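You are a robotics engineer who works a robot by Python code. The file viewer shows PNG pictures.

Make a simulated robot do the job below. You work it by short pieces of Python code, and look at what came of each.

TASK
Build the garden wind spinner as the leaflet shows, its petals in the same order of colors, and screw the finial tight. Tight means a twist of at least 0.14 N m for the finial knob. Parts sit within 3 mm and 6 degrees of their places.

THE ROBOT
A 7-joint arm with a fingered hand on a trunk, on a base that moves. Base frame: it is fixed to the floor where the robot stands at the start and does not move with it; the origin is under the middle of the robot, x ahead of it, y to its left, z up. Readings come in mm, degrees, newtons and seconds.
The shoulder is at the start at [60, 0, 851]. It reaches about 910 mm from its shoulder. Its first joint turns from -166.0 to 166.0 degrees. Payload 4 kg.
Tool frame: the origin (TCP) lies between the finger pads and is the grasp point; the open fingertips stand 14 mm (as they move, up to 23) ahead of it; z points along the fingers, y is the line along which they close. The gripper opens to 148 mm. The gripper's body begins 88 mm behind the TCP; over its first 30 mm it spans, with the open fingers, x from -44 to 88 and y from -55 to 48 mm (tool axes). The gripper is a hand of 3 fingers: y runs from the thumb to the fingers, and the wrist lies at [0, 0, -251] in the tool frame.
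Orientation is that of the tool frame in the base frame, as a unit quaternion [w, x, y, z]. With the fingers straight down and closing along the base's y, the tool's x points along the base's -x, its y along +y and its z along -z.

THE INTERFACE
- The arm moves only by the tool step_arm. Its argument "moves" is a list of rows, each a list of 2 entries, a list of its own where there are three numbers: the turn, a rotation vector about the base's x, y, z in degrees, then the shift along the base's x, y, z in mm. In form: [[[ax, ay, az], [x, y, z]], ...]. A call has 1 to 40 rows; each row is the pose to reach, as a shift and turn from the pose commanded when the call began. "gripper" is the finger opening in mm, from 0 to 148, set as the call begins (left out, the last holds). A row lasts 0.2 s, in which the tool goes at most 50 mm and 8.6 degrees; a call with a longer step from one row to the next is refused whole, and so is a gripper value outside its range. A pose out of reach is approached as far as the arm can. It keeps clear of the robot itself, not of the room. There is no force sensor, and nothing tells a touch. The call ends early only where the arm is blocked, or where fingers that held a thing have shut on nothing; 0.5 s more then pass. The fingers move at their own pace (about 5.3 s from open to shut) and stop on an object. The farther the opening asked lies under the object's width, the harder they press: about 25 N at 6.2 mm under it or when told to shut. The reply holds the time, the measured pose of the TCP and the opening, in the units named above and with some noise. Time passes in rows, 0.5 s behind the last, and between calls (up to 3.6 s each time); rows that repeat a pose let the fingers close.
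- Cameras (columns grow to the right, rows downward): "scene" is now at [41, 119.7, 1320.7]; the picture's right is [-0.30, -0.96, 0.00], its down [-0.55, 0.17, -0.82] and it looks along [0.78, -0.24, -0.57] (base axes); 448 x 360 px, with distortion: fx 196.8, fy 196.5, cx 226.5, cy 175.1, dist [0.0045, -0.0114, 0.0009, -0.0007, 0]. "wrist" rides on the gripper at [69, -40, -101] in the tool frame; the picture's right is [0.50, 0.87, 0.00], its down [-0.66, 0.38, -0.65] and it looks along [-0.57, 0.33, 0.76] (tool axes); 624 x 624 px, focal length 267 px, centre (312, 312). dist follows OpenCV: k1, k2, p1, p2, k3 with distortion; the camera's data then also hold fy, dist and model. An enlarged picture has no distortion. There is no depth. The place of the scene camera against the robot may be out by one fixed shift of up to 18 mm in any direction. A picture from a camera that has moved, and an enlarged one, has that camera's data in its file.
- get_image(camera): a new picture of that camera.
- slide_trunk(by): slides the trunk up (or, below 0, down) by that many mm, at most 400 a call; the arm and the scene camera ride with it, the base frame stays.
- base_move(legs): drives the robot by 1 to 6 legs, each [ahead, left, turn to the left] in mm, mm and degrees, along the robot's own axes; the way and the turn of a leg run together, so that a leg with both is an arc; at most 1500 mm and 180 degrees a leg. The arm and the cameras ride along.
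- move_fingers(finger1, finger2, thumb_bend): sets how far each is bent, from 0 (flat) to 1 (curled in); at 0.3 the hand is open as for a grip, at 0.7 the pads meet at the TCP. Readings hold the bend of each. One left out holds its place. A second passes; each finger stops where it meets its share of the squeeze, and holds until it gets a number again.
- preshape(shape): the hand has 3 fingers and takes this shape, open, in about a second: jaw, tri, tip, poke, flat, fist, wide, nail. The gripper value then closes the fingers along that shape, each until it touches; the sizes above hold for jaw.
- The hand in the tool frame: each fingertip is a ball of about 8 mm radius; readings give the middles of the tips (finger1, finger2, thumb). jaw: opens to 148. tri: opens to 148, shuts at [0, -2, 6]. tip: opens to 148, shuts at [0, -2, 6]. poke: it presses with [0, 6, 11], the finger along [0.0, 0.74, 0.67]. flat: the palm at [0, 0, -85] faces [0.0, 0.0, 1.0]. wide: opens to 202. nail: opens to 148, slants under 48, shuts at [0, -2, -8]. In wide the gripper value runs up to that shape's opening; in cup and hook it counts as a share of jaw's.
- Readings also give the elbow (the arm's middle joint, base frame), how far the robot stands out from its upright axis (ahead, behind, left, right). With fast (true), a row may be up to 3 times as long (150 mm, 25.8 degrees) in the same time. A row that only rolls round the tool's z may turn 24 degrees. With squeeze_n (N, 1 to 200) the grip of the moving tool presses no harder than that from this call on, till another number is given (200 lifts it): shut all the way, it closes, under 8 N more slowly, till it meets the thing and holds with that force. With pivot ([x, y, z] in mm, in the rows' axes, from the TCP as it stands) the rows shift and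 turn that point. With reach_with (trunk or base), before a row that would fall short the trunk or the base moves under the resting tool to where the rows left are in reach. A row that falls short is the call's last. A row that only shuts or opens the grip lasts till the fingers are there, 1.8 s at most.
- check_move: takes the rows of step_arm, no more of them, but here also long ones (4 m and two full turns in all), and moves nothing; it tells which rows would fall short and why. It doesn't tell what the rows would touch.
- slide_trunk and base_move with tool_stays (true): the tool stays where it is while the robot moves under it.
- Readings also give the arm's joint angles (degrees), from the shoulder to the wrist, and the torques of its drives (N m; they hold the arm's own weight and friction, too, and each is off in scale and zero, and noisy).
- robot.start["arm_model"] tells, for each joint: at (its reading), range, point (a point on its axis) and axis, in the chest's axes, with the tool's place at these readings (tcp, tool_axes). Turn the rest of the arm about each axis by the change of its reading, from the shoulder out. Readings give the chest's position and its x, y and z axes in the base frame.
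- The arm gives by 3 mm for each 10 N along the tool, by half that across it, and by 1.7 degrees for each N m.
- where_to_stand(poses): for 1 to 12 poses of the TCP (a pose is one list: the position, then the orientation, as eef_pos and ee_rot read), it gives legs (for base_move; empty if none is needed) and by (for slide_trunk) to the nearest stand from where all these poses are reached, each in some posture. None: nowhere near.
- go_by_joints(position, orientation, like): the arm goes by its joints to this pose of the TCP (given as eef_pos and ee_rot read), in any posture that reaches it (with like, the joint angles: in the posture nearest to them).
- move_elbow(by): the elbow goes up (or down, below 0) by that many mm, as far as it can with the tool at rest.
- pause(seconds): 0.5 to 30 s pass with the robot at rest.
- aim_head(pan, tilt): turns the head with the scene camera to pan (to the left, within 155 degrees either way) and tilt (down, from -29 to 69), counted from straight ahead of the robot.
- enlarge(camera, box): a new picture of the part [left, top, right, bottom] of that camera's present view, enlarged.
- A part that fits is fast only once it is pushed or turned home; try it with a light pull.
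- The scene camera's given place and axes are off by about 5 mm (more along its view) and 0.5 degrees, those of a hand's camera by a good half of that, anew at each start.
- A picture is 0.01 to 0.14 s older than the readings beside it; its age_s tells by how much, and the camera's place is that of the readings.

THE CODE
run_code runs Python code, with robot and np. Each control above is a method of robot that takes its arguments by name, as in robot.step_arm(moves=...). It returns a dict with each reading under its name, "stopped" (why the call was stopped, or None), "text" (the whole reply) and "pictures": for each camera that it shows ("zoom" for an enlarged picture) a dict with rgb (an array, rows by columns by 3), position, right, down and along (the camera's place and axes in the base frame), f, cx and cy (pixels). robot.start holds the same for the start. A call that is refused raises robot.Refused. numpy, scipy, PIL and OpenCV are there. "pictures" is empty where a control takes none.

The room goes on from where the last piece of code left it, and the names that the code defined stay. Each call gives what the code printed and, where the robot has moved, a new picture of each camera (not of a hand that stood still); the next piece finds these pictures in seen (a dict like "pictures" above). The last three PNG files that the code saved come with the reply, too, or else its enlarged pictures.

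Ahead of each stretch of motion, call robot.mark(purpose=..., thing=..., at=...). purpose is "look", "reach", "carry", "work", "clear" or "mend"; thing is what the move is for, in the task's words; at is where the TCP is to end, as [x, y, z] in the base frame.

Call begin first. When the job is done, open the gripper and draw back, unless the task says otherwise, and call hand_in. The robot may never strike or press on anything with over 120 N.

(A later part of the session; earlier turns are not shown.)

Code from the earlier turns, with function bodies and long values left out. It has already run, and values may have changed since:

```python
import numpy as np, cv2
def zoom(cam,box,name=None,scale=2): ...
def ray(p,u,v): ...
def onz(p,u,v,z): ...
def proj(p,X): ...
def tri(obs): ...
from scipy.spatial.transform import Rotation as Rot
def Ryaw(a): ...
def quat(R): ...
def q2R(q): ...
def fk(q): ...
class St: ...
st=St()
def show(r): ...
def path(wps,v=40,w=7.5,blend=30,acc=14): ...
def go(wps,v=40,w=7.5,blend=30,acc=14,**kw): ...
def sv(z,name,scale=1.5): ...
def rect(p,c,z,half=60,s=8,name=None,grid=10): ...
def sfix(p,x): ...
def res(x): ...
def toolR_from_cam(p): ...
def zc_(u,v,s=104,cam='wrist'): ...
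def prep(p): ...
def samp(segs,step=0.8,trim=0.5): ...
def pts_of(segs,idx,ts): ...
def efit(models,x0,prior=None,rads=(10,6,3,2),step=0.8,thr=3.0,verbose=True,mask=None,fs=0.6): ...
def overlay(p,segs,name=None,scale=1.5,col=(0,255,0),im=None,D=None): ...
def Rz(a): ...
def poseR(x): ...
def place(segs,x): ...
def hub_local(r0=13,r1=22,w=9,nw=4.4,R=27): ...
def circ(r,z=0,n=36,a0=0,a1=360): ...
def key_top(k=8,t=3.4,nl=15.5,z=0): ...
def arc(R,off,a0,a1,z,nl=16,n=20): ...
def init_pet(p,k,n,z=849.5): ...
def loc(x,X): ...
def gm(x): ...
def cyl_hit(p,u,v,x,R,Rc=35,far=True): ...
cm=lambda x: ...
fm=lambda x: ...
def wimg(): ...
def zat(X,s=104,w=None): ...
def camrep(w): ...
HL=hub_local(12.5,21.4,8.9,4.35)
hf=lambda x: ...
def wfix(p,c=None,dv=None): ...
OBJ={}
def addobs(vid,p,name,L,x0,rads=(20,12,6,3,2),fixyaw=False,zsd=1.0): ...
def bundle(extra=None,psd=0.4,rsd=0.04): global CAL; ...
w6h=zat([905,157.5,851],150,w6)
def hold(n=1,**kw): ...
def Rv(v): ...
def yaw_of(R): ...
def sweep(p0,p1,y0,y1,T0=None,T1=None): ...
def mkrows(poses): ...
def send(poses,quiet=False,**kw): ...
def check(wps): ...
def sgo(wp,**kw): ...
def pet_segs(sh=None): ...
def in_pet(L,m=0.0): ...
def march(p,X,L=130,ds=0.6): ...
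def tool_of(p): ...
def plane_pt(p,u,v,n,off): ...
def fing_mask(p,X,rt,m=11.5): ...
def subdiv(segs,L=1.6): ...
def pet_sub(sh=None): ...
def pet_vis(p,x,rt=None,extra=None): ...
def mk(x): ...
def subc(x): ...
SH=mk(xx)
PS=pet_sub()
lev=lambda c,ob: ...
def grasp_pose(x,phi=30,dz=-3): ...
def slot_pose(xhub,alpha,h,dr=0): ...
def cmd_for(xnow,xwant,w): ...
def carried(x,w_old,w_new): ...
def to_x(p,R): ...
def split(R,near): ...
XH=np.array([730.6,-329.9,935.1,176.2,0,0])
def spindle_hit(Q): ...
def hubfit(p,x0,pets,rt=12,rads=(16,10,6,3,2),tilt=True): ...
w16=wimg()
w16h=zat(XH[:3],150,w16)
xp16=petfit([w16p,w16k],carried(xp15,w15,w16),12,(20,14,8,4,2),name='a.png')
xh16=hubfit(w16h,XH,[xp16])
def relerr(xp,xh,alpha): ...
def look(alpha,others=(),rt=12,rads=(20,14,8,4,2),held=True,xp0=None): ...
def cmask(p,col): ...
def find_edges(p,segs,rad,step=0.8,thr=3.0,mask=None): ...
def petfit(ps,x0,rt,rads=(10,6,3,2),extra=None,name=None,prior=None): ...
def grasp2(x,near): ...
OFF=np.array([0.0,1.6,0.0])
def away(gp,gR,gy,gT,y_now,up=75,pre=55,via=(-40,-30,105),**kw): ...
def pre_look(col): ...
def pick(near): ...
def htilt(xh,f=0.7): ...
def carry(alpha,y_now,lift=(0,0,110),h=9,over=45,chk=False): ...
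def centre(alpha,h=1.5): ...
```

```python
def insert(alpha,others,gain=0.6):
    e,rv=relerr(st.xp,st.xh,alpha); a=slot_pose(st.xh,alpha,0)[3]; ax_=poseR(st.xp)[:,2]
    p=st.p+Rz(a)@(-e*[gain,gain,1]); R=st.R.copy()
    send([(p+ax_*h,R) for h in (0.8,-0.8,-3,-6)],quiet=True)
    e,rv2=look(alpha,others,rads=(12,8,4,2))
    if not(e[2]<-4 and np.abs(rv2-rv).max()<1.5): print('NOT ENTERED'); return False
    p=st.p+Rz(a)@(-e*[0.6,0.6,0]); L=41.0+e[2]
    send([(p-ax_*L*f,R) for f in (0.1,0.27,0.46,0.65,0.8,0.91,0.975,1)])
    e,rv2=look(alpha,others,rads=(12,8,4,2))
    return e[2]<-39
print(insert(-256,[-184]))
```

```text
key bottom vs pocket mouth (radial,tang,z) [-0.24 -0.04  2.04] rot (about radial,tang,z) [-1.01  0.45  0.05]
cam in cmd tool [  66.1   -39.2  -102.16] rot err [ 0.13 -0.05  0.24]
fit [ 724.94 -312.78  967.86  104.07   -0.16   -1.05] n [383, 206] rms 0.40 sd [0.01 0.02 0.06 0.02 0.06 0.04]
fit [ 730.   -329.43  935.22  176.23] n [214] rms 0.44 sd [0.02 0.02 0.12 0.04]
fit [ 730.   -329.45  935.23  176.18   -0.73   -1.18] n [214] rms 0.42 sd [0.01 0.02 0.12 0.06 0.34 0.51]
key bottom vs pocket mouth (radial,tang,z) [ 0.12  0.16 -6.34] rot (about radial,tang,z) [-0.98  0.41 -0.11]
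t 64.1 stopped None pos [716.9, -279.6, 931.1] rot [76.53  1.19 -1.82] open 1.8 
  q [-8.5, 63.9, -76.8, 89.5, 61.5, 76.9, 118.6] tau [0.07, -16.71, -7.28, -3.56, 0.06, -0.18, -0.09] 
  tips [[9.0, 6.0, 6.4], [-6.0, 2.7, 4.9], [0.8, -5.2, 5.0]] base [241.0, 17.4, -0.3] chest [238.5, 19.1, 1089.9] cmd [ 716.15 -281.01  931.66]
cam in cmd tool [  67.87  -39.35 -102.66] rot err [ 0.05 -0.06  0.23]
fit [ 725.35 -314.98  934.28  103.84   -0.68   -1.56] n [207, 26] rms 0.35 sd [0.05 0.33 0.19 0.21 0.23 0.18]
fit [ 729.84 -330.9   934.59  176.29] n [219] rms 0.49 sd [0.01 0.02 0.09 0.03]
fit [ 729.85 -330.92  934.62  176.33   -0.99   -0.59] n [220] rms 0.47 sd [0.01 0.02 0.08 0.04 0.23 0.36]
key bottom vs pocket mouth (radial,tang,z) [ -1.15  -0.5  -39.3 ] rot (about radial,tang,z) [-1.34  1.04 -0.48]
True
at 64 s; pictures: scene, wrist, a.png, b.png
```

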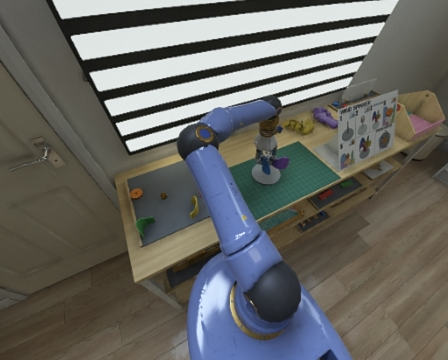

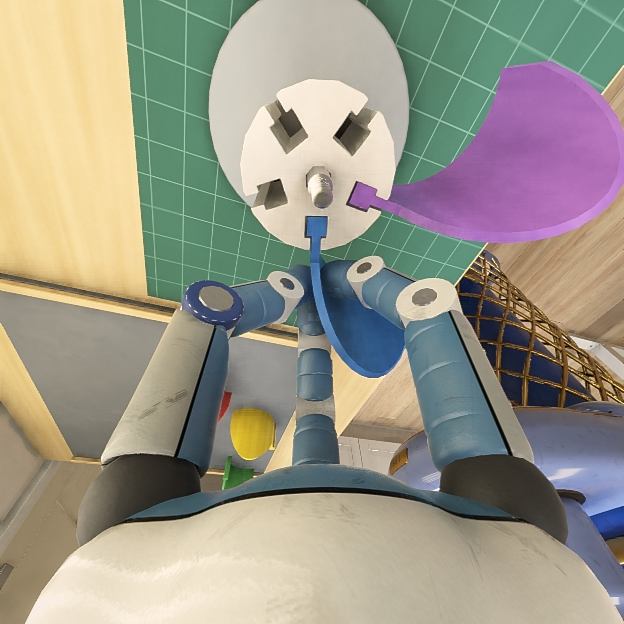

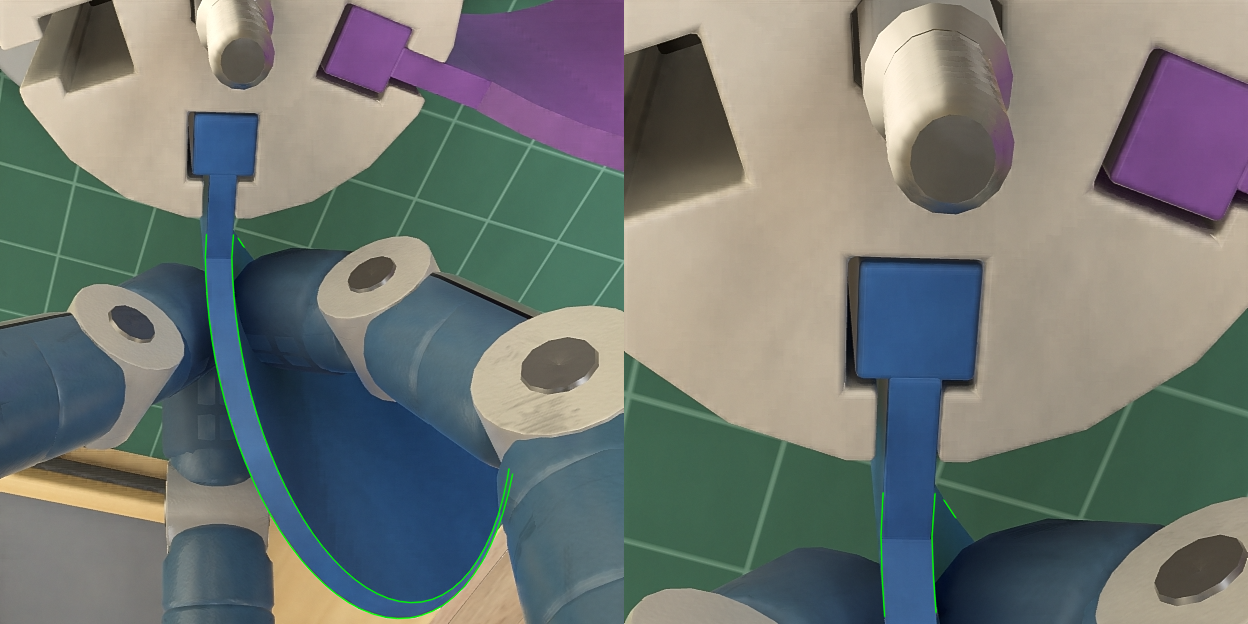

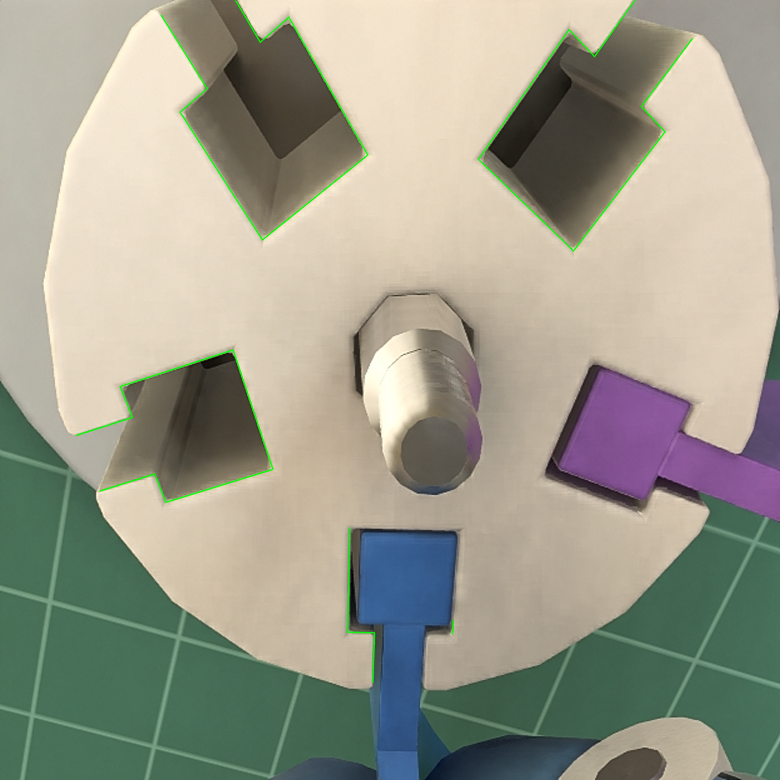

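```python
def release():
    robot.mark(purpose='clear',thing=st.col+' petal',at=list(map(float,st.p+[0,0,85])))
    return send([(st.p+[0,0,0.8],st.R.copy())]*3,gripper=30,quiet=True)
release(); look(-256,[-184],held=False,rt=23)
gp,gR,gy,gT=grasp2(OBJ['green'],59); gp=gp-OFF; print(gp,gy,gT)
wp=away(gp,gR,gy,gT,-284,up=90,via=(0,-40,110)); c=check(wp+[(gp,gR)]); print(c)
ps=path(wp,v=40,w=8.5,blend=30,acc=14); print(len(ps))
ps=path(wp,v=45,w=11.5,blend=30,acc=14); print(len(ps))
```

```text
cam in cmd tool [  67.87  -39.26 -101.96] rot err [ 0.03 -0.06  0.22]
fit [ 724.8  -314.7   934.17  104.4    -1.07   -2.42] n [268, 51] rms 0.35 sd [0.04 0.19 0.11 0.11 0.1  0.09]
fit [ 729.52 -331.2   934.77  176.59] n [210] rms 0.49 sd [0.01 0.02 0.09 0.03]
fit [ 729.52 -331.22  934.66  176.58   -1.01   -1.01] n [211] rms 0.48 sd [0.01 0.02 0.09 0.04 0.35 0.49]
key bottom vs pocket mouth (radial,tang,z) [ -0.94  -0.99 -39.42] rot (about radial,tang,z) [-2.08  1.64 -0.18]
[733.46 249.44 846.21] 58.84850111803118 [-2.05  2.8  -0.  ]
every row is in reach
47
37
at 66 s; pictures: scene, wrist, a.png, b.png
```

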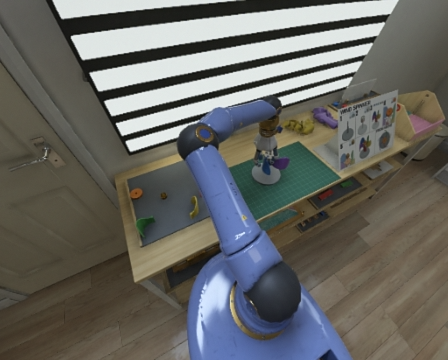

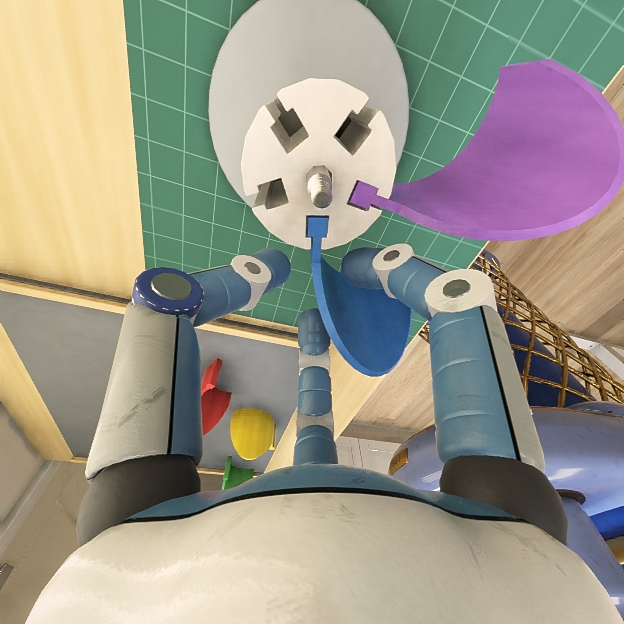

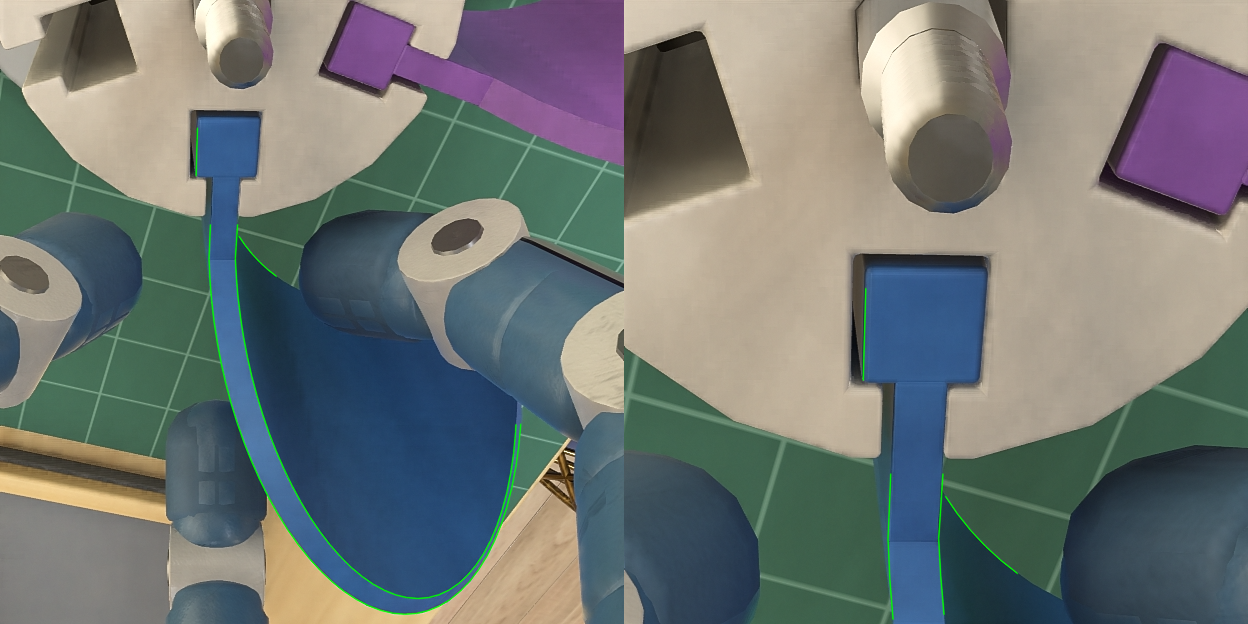

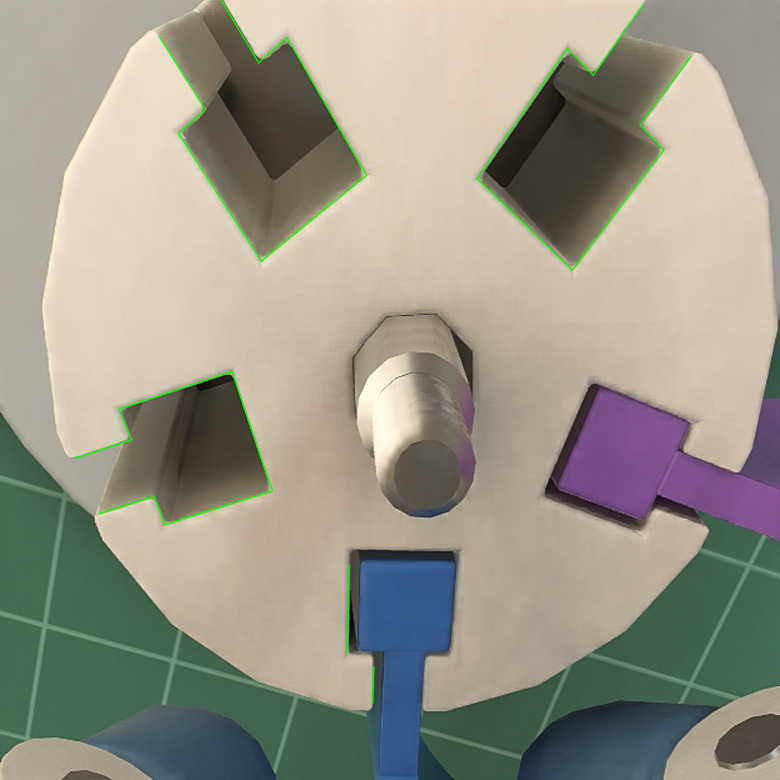

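```python
ps=path(wp,v=40,w=8.5,blend=30,acc=14)
r=send(ps[:7],quiet=True)
robot.mark(purpose='reach',thing='green petal',at=list(map(float,gp)))
r=send(ps[7:])
x=pre_look('green')
gp,gR,gy,gT=grasp2(x,59); d=gp-tool_of(wfix(st.w))[0]; print(d,gy)
```

```text
t 76.3 stopped None pos [733.4, 250.0, 900.6] rot [58.75  3.18 -1.13] open 28.9 
  q [-35.4, 38.3, -10.5, 92.6, 8.6, 53.2, -127.3] tau [0.35, -17.16, -0.81, -6.75, 0.12, 0.07, -0.09] 
  tips [[20.2, 11.9, 5.9], [-19.8, 11.0, 6.0], [0.7, -22.9, 5.9]] base [241.0, 17.4, -0.3] chest [240.4, 21.2, 1091.0] cmd [733.46 249.44 901.21]
cam in cmd tool [  67.66  -38.44 -103.55] rot err [ 0.11 -0.   -0.03]
fit [733.28 216.03 847.89  87.3 ] n [451] rms 0.38 sd [0.01 0.04 0.08 0.03]
[  0.57   0.62 -54.32] 58.94842863041591
at 76 s; pictures: scene, wrist, a.png
```

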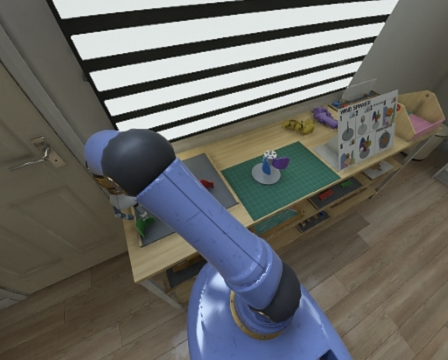

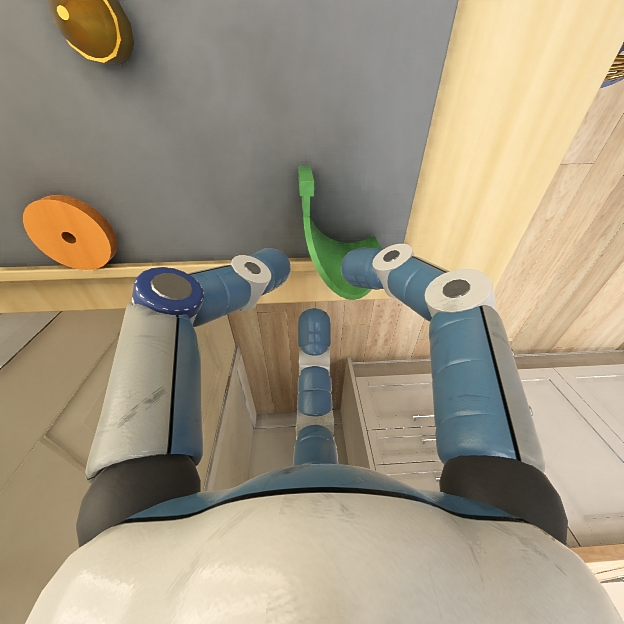

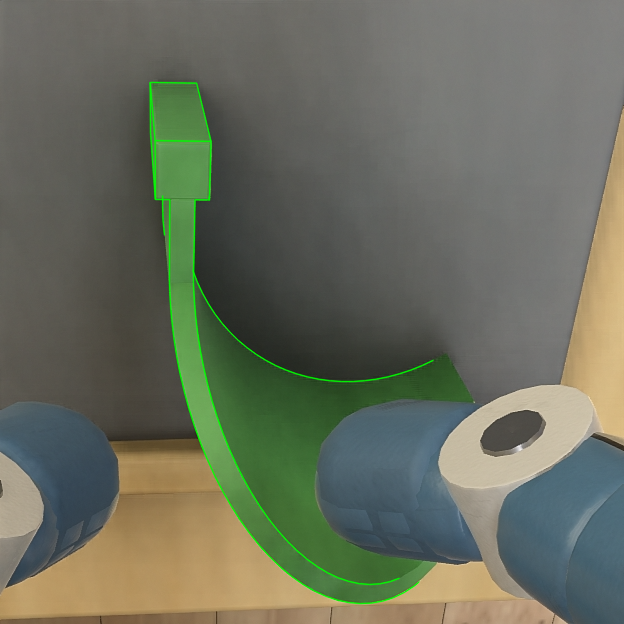

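```python
wgc=zc_(70,232,110); wgf=zc_(92,52,104)
pick(59)
wp=carry(32.5,59,chk=True)
```

```text
t 79.5 stopped None pos [732.9, 251.7, 846.6] rot [58.75  3.23 -1.03] open 3.1 
  q [-34.3, 44.0, -8.8, 93.3, 9.0, 46.7, -127.5] tau [0.23, -17.7, -0.72, -6.07, 0.08, 0.12, -0.07] 
  tips [[8.6, 4.5, 6.0], [-6.5, 2.3, 5.4], [0.5, -8.0, 4.8]] base [241.0, 17.4, -0.3] chest [240.4, 21.2, 1091.0] cmd [734.03 250.06 846.88]
cam in cmd tool [  67.25  -38.2  -103.59] rot err [ 0.27  0.12 -0.28]
fit [731.23 217.39 849.44  83.16  -0.44  -1.31] n [420, 237] rms 0.44 sd [0.01 0.02 0.04 0.03 0.04 0.02]
nominal [733.22 216.82 848.12  87.     0.04   0.24]
[ 772.51 -302.    980.58] 8.385212099024649 [-2.6   2.51 -0.  ]
every row is in reach
at 80 s; pictures: scene, wrist, a.png
```

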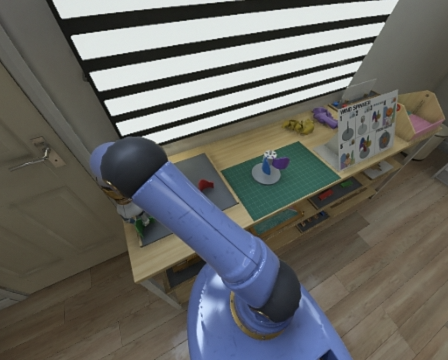

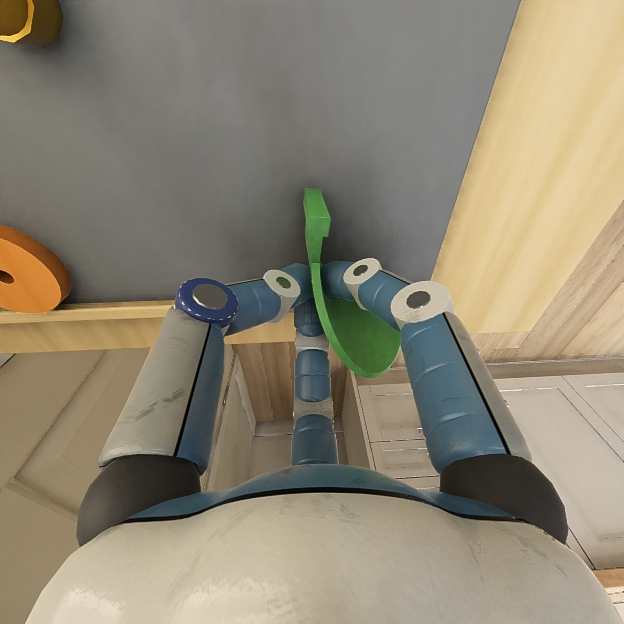

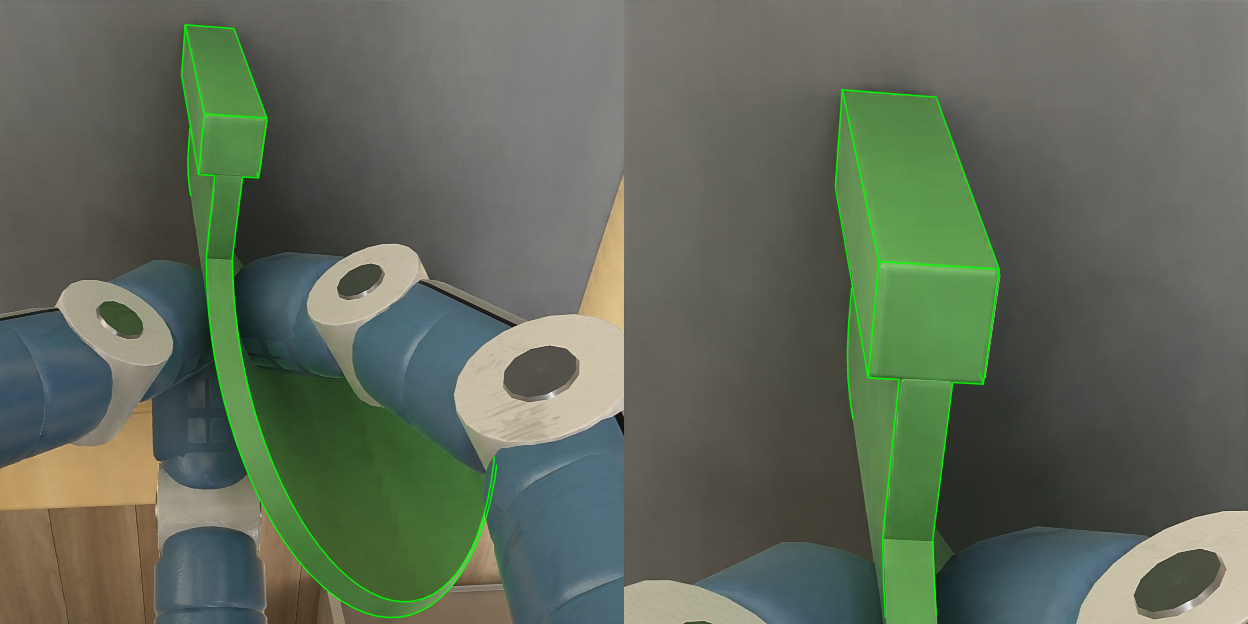

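```python
r=carry(32.5,59,lift=(0,0,130),over=52)
look(32.5,others=[-184,-256],rads=(30,20,12,8,4,2))
```

```text
[ 772.51 -302.    980.58] 8.385212099024649 [-2.6   2.51 -0.  ]
every row is in reach
t 84.8 stopped None pos [772.6, -300.8, 981.2] rot [8.33 2.79 1.98] open 2.9 
  q [19.4, 48.9, -29.1, 62.3, 21.8, 77.4, -144.3] tau [-0.45, -19.76, -2.82, -7.15, 0.01, 0.01, -0.04] 
  tips [[8.8, 3.7, 6.6], [-5.6, 3.2, 5.0], [-0.4, -6.8, 5.1]] base [241.0, 17.4, -0.3] chest [240.1, 20.2, 1091.0] cmd [ 772.51 -302.    980.58]
cam in cmd tool [  69.11  -37.63 -103.11] rot err [0.   0.03 0.09]
fit [ 736.63 -326.16  978.17   27.47    8.91  -12.07] n [116, 52] rms 0.47 sd [0.04 0.04 0.08 0.1  0.08 0.08]
fit [ 728.51 -330.21  935.95  176.6 ] n [150] rms 0.36 sd [0.03 0.02 0.17 0.05]
fit [ 728.47 -330.23  936.18  176.63   -0.77    0.58] n [150] rms 0.36 sd [0.04 0.03 0.32 0.06 0.56 0.74]
key bottom vs pocket mouth (radial,tang,z) [ 2.14 -0.3   4.35] rot (about radial,tang,z) [  1.67 -14.91  -5.13]
at 85 s; pictures: scene, wrist, a.png, b.png
```

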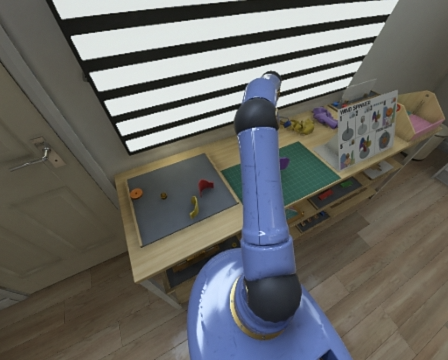

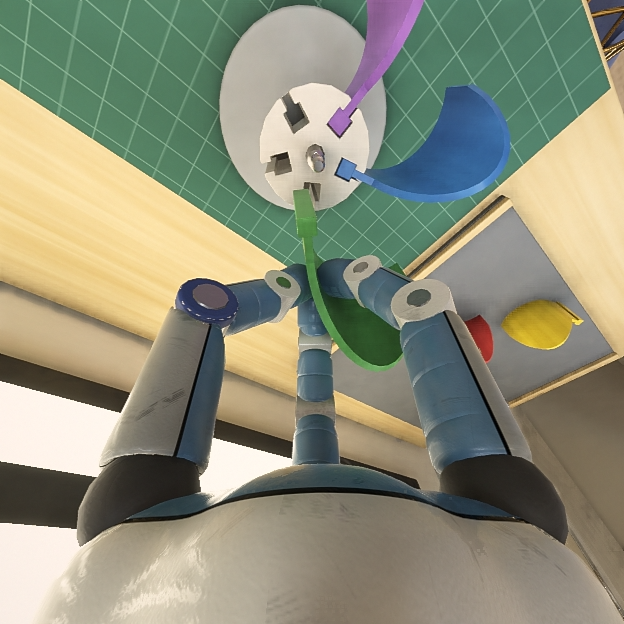

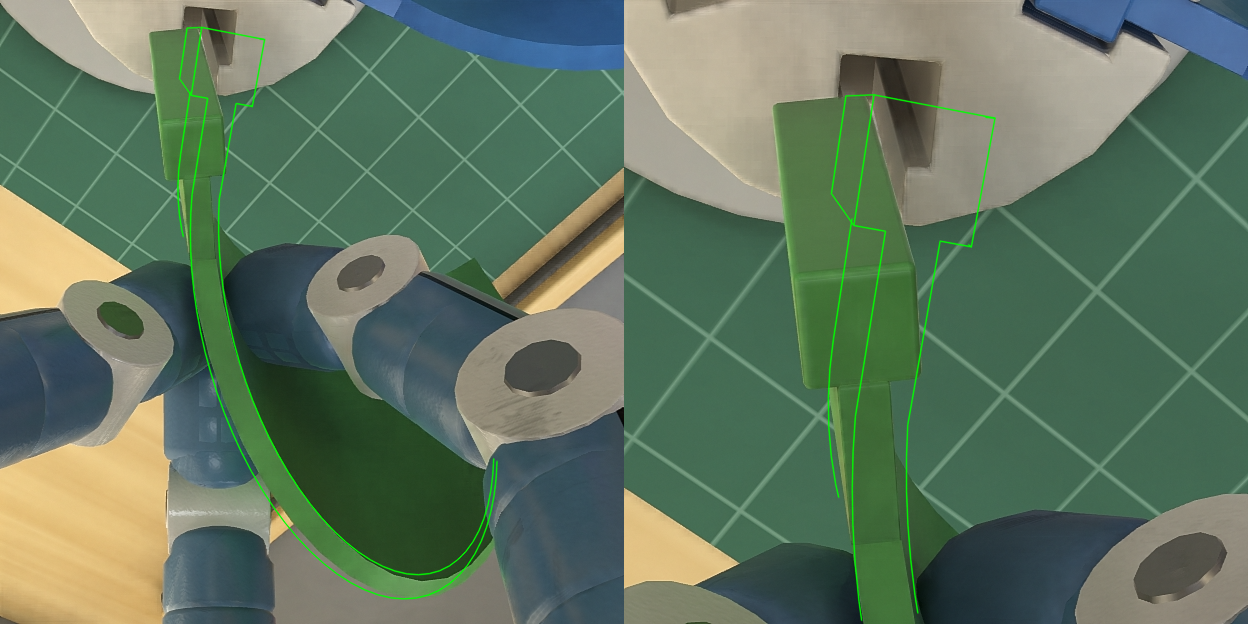

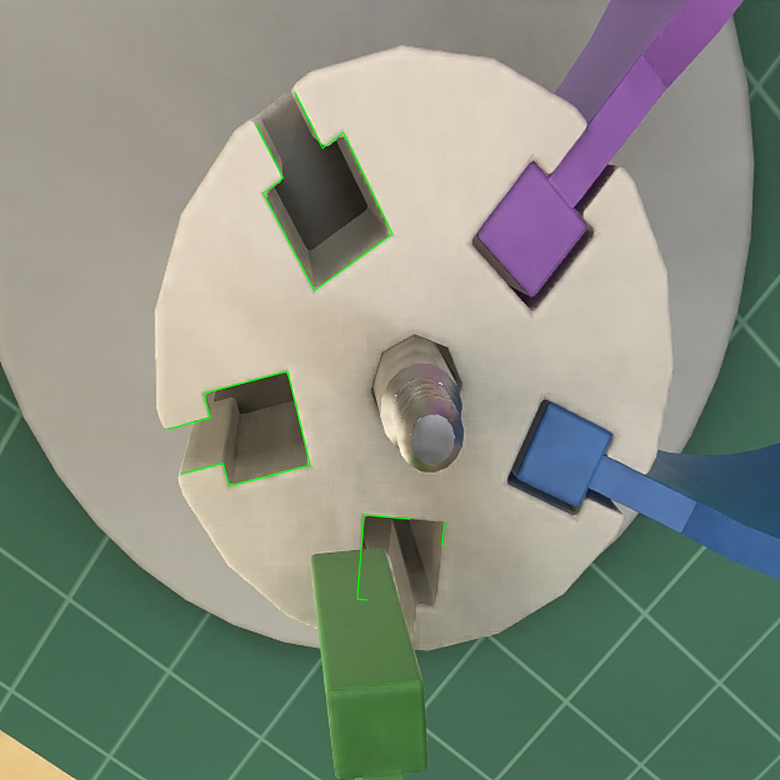

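```python
def score(p,x,rt):
    q=wfix(p); q['cm']=cmask(q,st.col); v=pet_vis(q,x,rt); S_=place(PS[v],x)
    D=find_edges(q,S_,1.5,0.7,2.0); return len(D[0])/len(samp(S_,0.7)[0])
def robust_init(a,x0,w,rt):
    tp=tool_of(wfix(w))[0]; best=None; q=wfix(a); q['cm']=cmask(q,st.col)
    for dy in (0,4,-4,8,-8,12,-12):
        x=np.array(x0,float); x[:3]=Rz(dy)@(x[:3]-tp)+tp; x[3]+=dy; xs=x.copy(); v=pet_vis(q,x,rt)
        x=efit([(q,lambda x:place(PS[v],x))],x,rads=(16,10,6,3),step=1.5,verbose=False,prior=lambda x:(x-xs)*[.5,.5,3,.5,2,2])
        s=score(a,x,rt)
        if best is None or s>best[0]: best=(s,x,dy)
        if s>0.75: break
    print('init score %.2f dy %g'%(best[0],best[2])); return best[1]
a,k,h=st.pics
x0=robust_init(a,carried(xp16,w16,st.w),st.w,12)
st.xp=petfit([a,k],x0,12,(6,4,2),name='a.png')
st.xh=hubfit(h,st.xh,[st.xp]+[slot_pose(st.xh,o,-SH['H']-1) for o in(-184,-256)]); overlay(wfix(h),st.hv,'b.png',1.25)
relerr(st.xp,st.xh,32.5)
```

```text
init score 0.90 dy 0
fit [ 746.25 -324.41  982.21   42.52   -1.05   -1.05] n [403, 244] rms 0.52 sd [0.02 0.02 0.05 0.04 0.04 0.03]
fit [ 728.48 -330.21  936.01  176.67] n [164] rms 0.39 sd [0.02 0.02 0.17 0.05]
fit [ 728.45 -330.24  936.34  176.68   -0.35    0.77] n [164] rms 0.38 sd [0.03 0.03 0.3  0.05 0.43 0.7 ]
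key bottom vs pocket mouth (radial,tang,z) [ 1.35 -5.69  6.92] rot (about radial,tang,z) [-1.47 -0.19  9.84]
at 85 s; pictures: a.png, b.png
```

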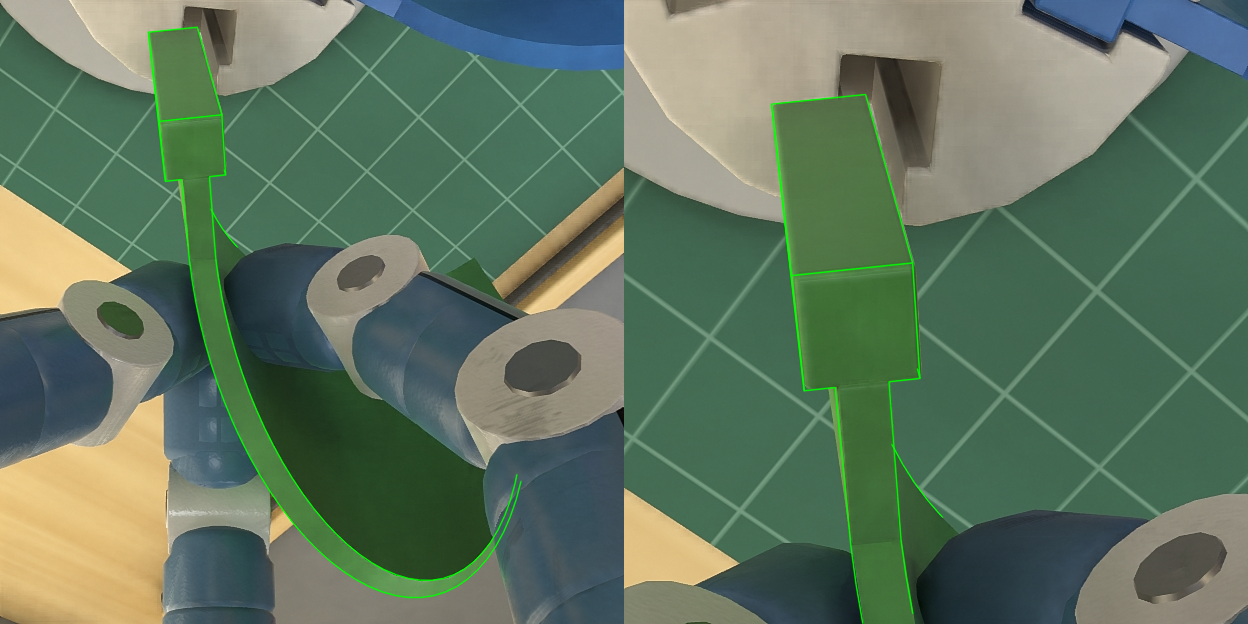

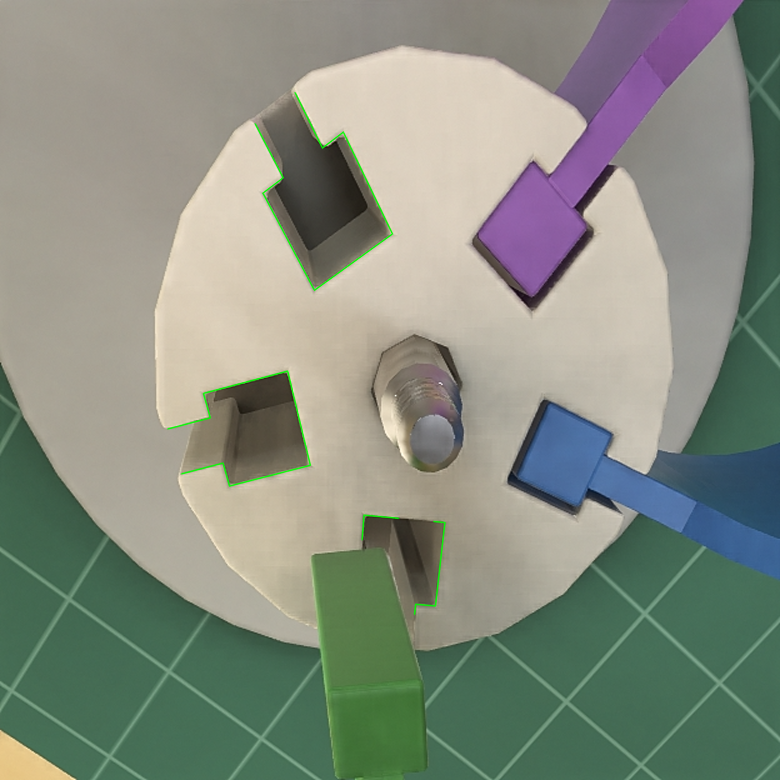

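```python
def outline(R,ph):
    s=circ(R,0,20,ph,ph+360); S_=subdiv(circ(26.7,0,20,0,360),1.2); i=S_[:,0].astype(int)
    return np.stack([pts_of(s,i,S_[:,1]),pts_of(s,i,S_[:,2])],1)
res_=[]
for p,x in ((w16h,xh16),):
    for ph in (0,4.5,9,13.5):
        y=efit([(wfix(p),lambda y:place(outline(*y),x))],[26.7,ph],rads=(5,3,2),step=0.6)
        res_.append(y)
x6n=efit([(wfix(w6h),lambda x:place(HL*1.0023,x))],list(OBJ['hub'])+[0,0],rads=(14,8,4,2))
y=efit([(wfix(w6h),lambda y:place(outline(*y),x6n))],res_[2],rads=(5,3,2),step=0.6)
sv(np.hstack([overlay(wfix(w16h),place(outline(*res_[2]),xh16),scale=1.1),overlay(wfix(w6h),place(outline(*y),x6n),scale=1.1)]),'a.png',1)
```

```text
fit [26.88 -2.94] n [155] rms 0.64 sd [0.02 0.52]
fit [26.87  9.02] n [234] rms 0.39 sd [0.01 0.16]
fit [26.88  8.99] n [233] rms 0.39 sd [0.01 0.15]
fit [26.88  8.97] n [233] rms 0.39 sd [0.01 0.15]
fit [907.19 155.26 850.36 191.94  -0.15  -0.06] n [235] rms 0.39 sd [0.06 0.05 0.09 0.04 0.08 0.09]
fit [26.92  8.99] n [247] rms 0.43 sd [0.01 0.2 ]
at 85 s; pictures: a.png
```

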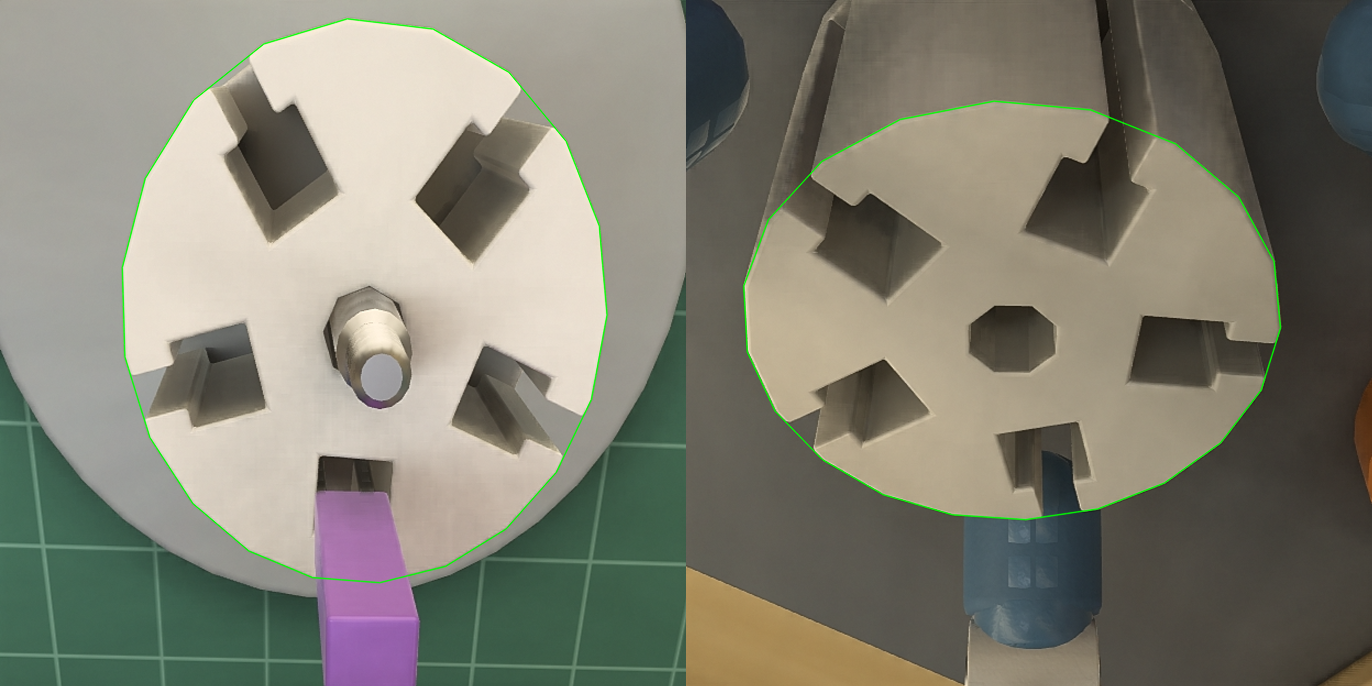

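```python
S_=subdiv(HL,1.2); i=S_[:,0].astype(int); HS=np.stack([pts_of(HL,i,S_[:,1]),pts_of(HL,i,S_[:,2])],1)*1.0023
OL=outline(26.89,9); m=OL.mean(1); OL=OL[np.abs((np.degrees(np.arctan2(m[:,1],m[:,0]))+36)%72-36)>8]
HS=np.vstack([HS,OL])
def hubfit(p,x0,pets,rt=12,rads=(16,10,6,3,2),tilt=True):
    q=wfix(p); x=np.r_[np.array(x0,float)[:4],st.ht]
    for rr,vb in((rads,False),((3,2),True)):
        X=place(HS,x).mean(1); Q=march(q,X); v=fing_mask(q,X,rt)&~((np.hypot(Q[...,0]-x[0],Q[...,1]-x[1])<5)&(Q[...,2]<x[2]+25)).any(1)
        for j,xp in enumerate(pets):
            xp=np.array(xp) if j==0 else slot_pose(x,xp[3],-40)
            v&=~in_pet(loc(xp,Q-[0,0,2.0]),1.0).any(1)&~in_pet(loc(xp,Q),0.6).any(1)
        f=lambda x:place(HS[v],x)
        x=efit([(q,f)],x,rads=rr,step=0.5,verbose=vb,prior=lambda x:(x[4:]-st.ht)*(2.5 if vb else 20))
    st.hv=f(x); return x
def look(alpha,others=(),rt=12,rads=(20,14,8,4,2),held=True,rob=False):
    w=wimg(); a=zc_(345,280,200); k=zc_(320,225,104); h=zat(st.xh[:3],165 if st.p[2]<960 else 145,w)
    x0=carried(st.xp,st.w,w) if held else st.xp
    if rob: x0=robust_init(a,x0,w,rt); rads=(6,4,2)
    hubs=lambda Q:((np.hypot(Q[...,0]-st.xh[0],Q[...,1]-st.xh[1])<27.5)&(Q[...,2]<min(st.xh[2]+0.3,x0[2]-1.5)))|spindle_hit(Q)
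    xp=petfit([a,k],x0,rt,rads,name='a.png',extra=hubs)
    xh=hubfit(h,st.xh,[xp]+[slot_pose(st.xh,o,-SH['H']-1) for o in others],rt,rads=(22,14,8,4,2)); overlay(wfix(h),st.hv,'b.png',1.1)
    st.w=w; st.xp=xp; st.xh=xh; st.pics=(a,k,h)
    return relerr(xp,xh,alpha)
def relerr(xp,xh,alpha):
    s=slot_pose(xh,alpha,-SH['H']); b=xp[:3]+poseR(xp)@[0,0,-SH['H']]
    e=(b-s[:3])@Rz(s[3]); rv=Rot.from_matrix(Rz(s[3]).T@poseR(xp)).as_rotvec(degrees=True)
    print('key bottom vs pocket mouth (radial,tang,z)',e,'rot (about radial,tang,z)',rv); return e,rv
st.ht=np.array([-0.4,-1.0])
st.xh=hubfit(h,st.xh,[st.xp]+[slot_pose(st.xh,o,-SH['H']-1) for o in(-184,-256)])
relerr(st.xp,st.xh,32.5)
pn,Rn=cmd_for(st.xp,slot_pose(htilt(st.xh),32.5,3.5),st.w)
r=go([(pn,Rn)],v=12,w=4,acc=7)
look(32.5,[-184,-256],rob=True)
```

```text
fit [ 728.49 -330.22  935.68  176.65   -0.44   -1.18] n [369] rms 0.34 sd [0.01 0.01 0.05 0.04 0.13 0.14]
key bottom vs pocket mouth (radial,tang,z) [ 1.31 -5.68  7.35] rot (about radial,tang,z) [-1.47 -0.19  9.87]
t 86.1 stopped None pos [772.7, -301.8, 976.7] rot [-1.33  2.37  3.35] open 3.3 
  q [19.7, 49.7, -30.0, 61.9, 23.8, 77.9, -135.9] tau [0.05, -19.75, -2.71, -7.32, 0.03, 0.13, -0.07] 
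  tips [[8.8, 3.7, 6.6], [-5.6, 3.2, 5.0], [0.1, -7.3, 5.1]] base [241.0, 17.4, -0.3] chest [240.1, 20.2, 1091.0] cmd [ 772.23 -302.91  976.97]
init score 0.85 dy 0
fit [ 744.35 -319.37  977.42   32.58   -1.05   -0.55] n [374, 220] rms 0.48 sd [0.03 0.02 0.06 0.03 0.05 0.05]
fit [ 730.55 -328.72  934.61  176.55   -0.41   -1.  ] n [341] rms 0.37 sd [0.01 0.01 0.05 0.04 0.15 0.15]
key bottom vs pocket mouth (radial,tang,z) [-0.41 -0.36  3.66] rot (about radial,tang,z) [-1.19  0.1   0.03]
at 86 s; pictures: scene, wrist, a.png, b.png
```

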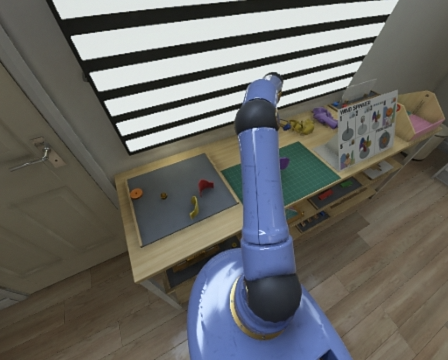

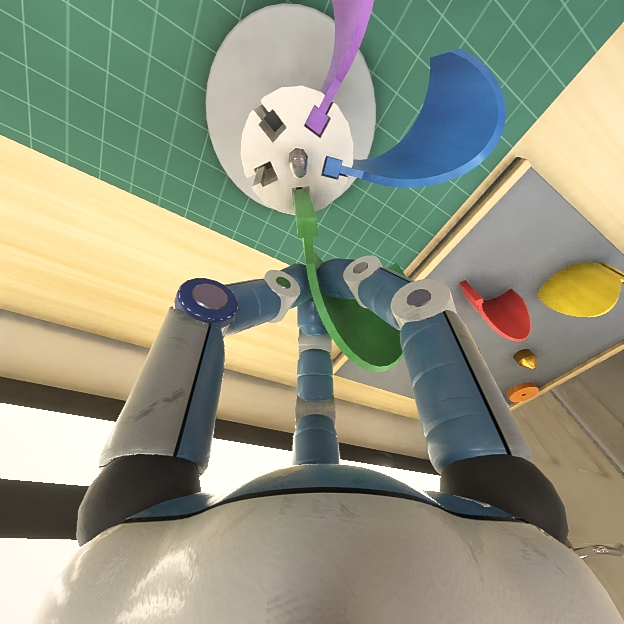

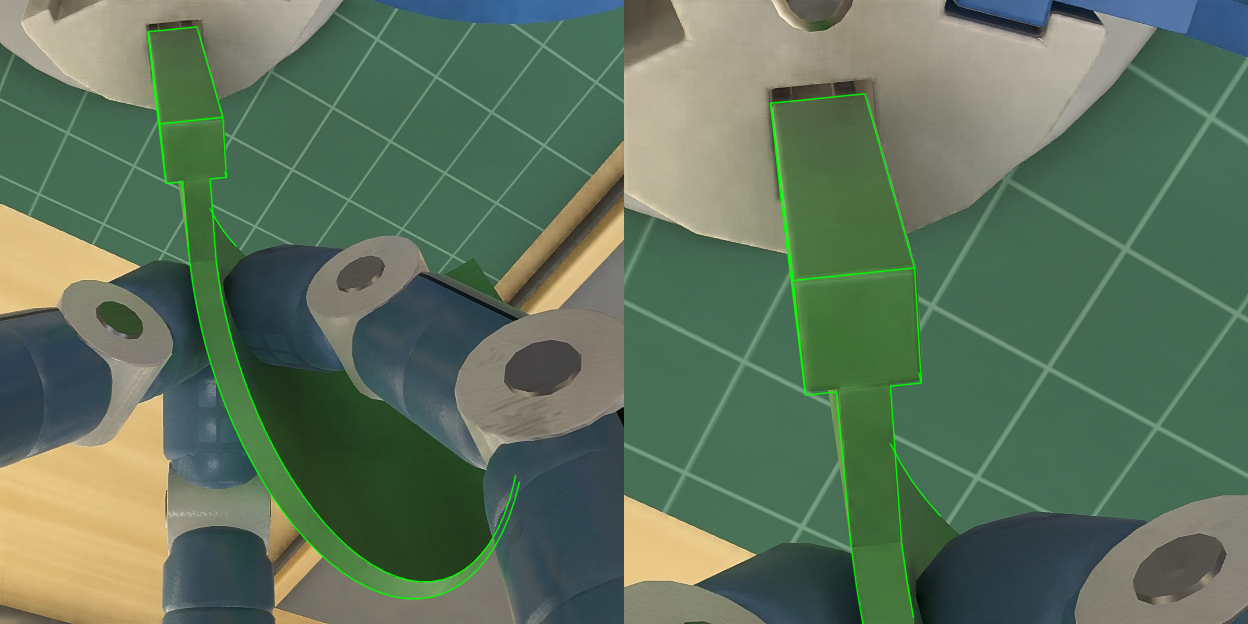

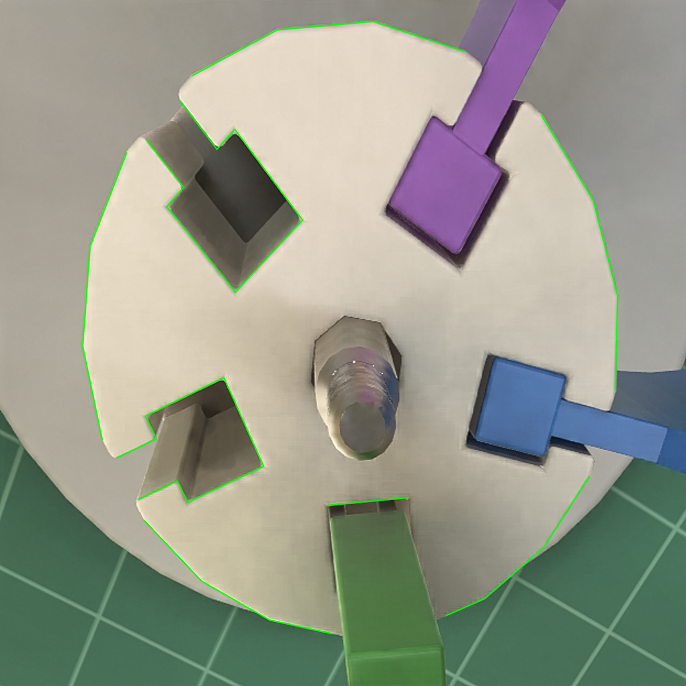

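```python
def centre(alpha,h=1.3):
    e,rv=relerr(st.xp,st.xh,alpha); a=slot_pose(st.xh,alpha,0)[3]
    d=Rz(a)@(np.array([0,0,h])-e); p=st.p.copy(); R=st.R.copy()
    fs=((0.5,0.3),(1,0.7),(1,1)) if abs(d[2])>4 else ((1,0.5),(1,1))
    return send([(p+d*[f,f,g],R) for f,g in fs],quiet=True)
centre(32.5); e,rv=look(32.5,[-184,-256],rads=(12,8,4,2))
if np.abs(e[:2]).max()<0.33 and abs(rv[2])<1: print(insert(32.5,[-184,-256]))
```

```text
key bottom vs pocket mouth (radial,tang,z) [-0.41 -0.36  3.66] rot (about radial,tang,z) [-1.19  0.1   0.03]
fit [ 743.94 -320.82  976.2    32.09   -1.15   -0.64] n [371, 226] rms 0.47 sd [0.03 0.02 0.06 0.03 0.05 0.05]
fit [ 730.25 -330.07  935.27  176.48   -0.45   -1.03] n [301] rms 0.38 sd [0.01 0.01 0.05 0.05 0.15 0.16]
key bottom vs pocket mouth (radial,tang,z) [-0.54 -0.44  1.78] rot (about radial,tang,z) [-1.31  0.08 -0.39]
at 87 s; pictures: scene, wrist, a.png, b.png
```

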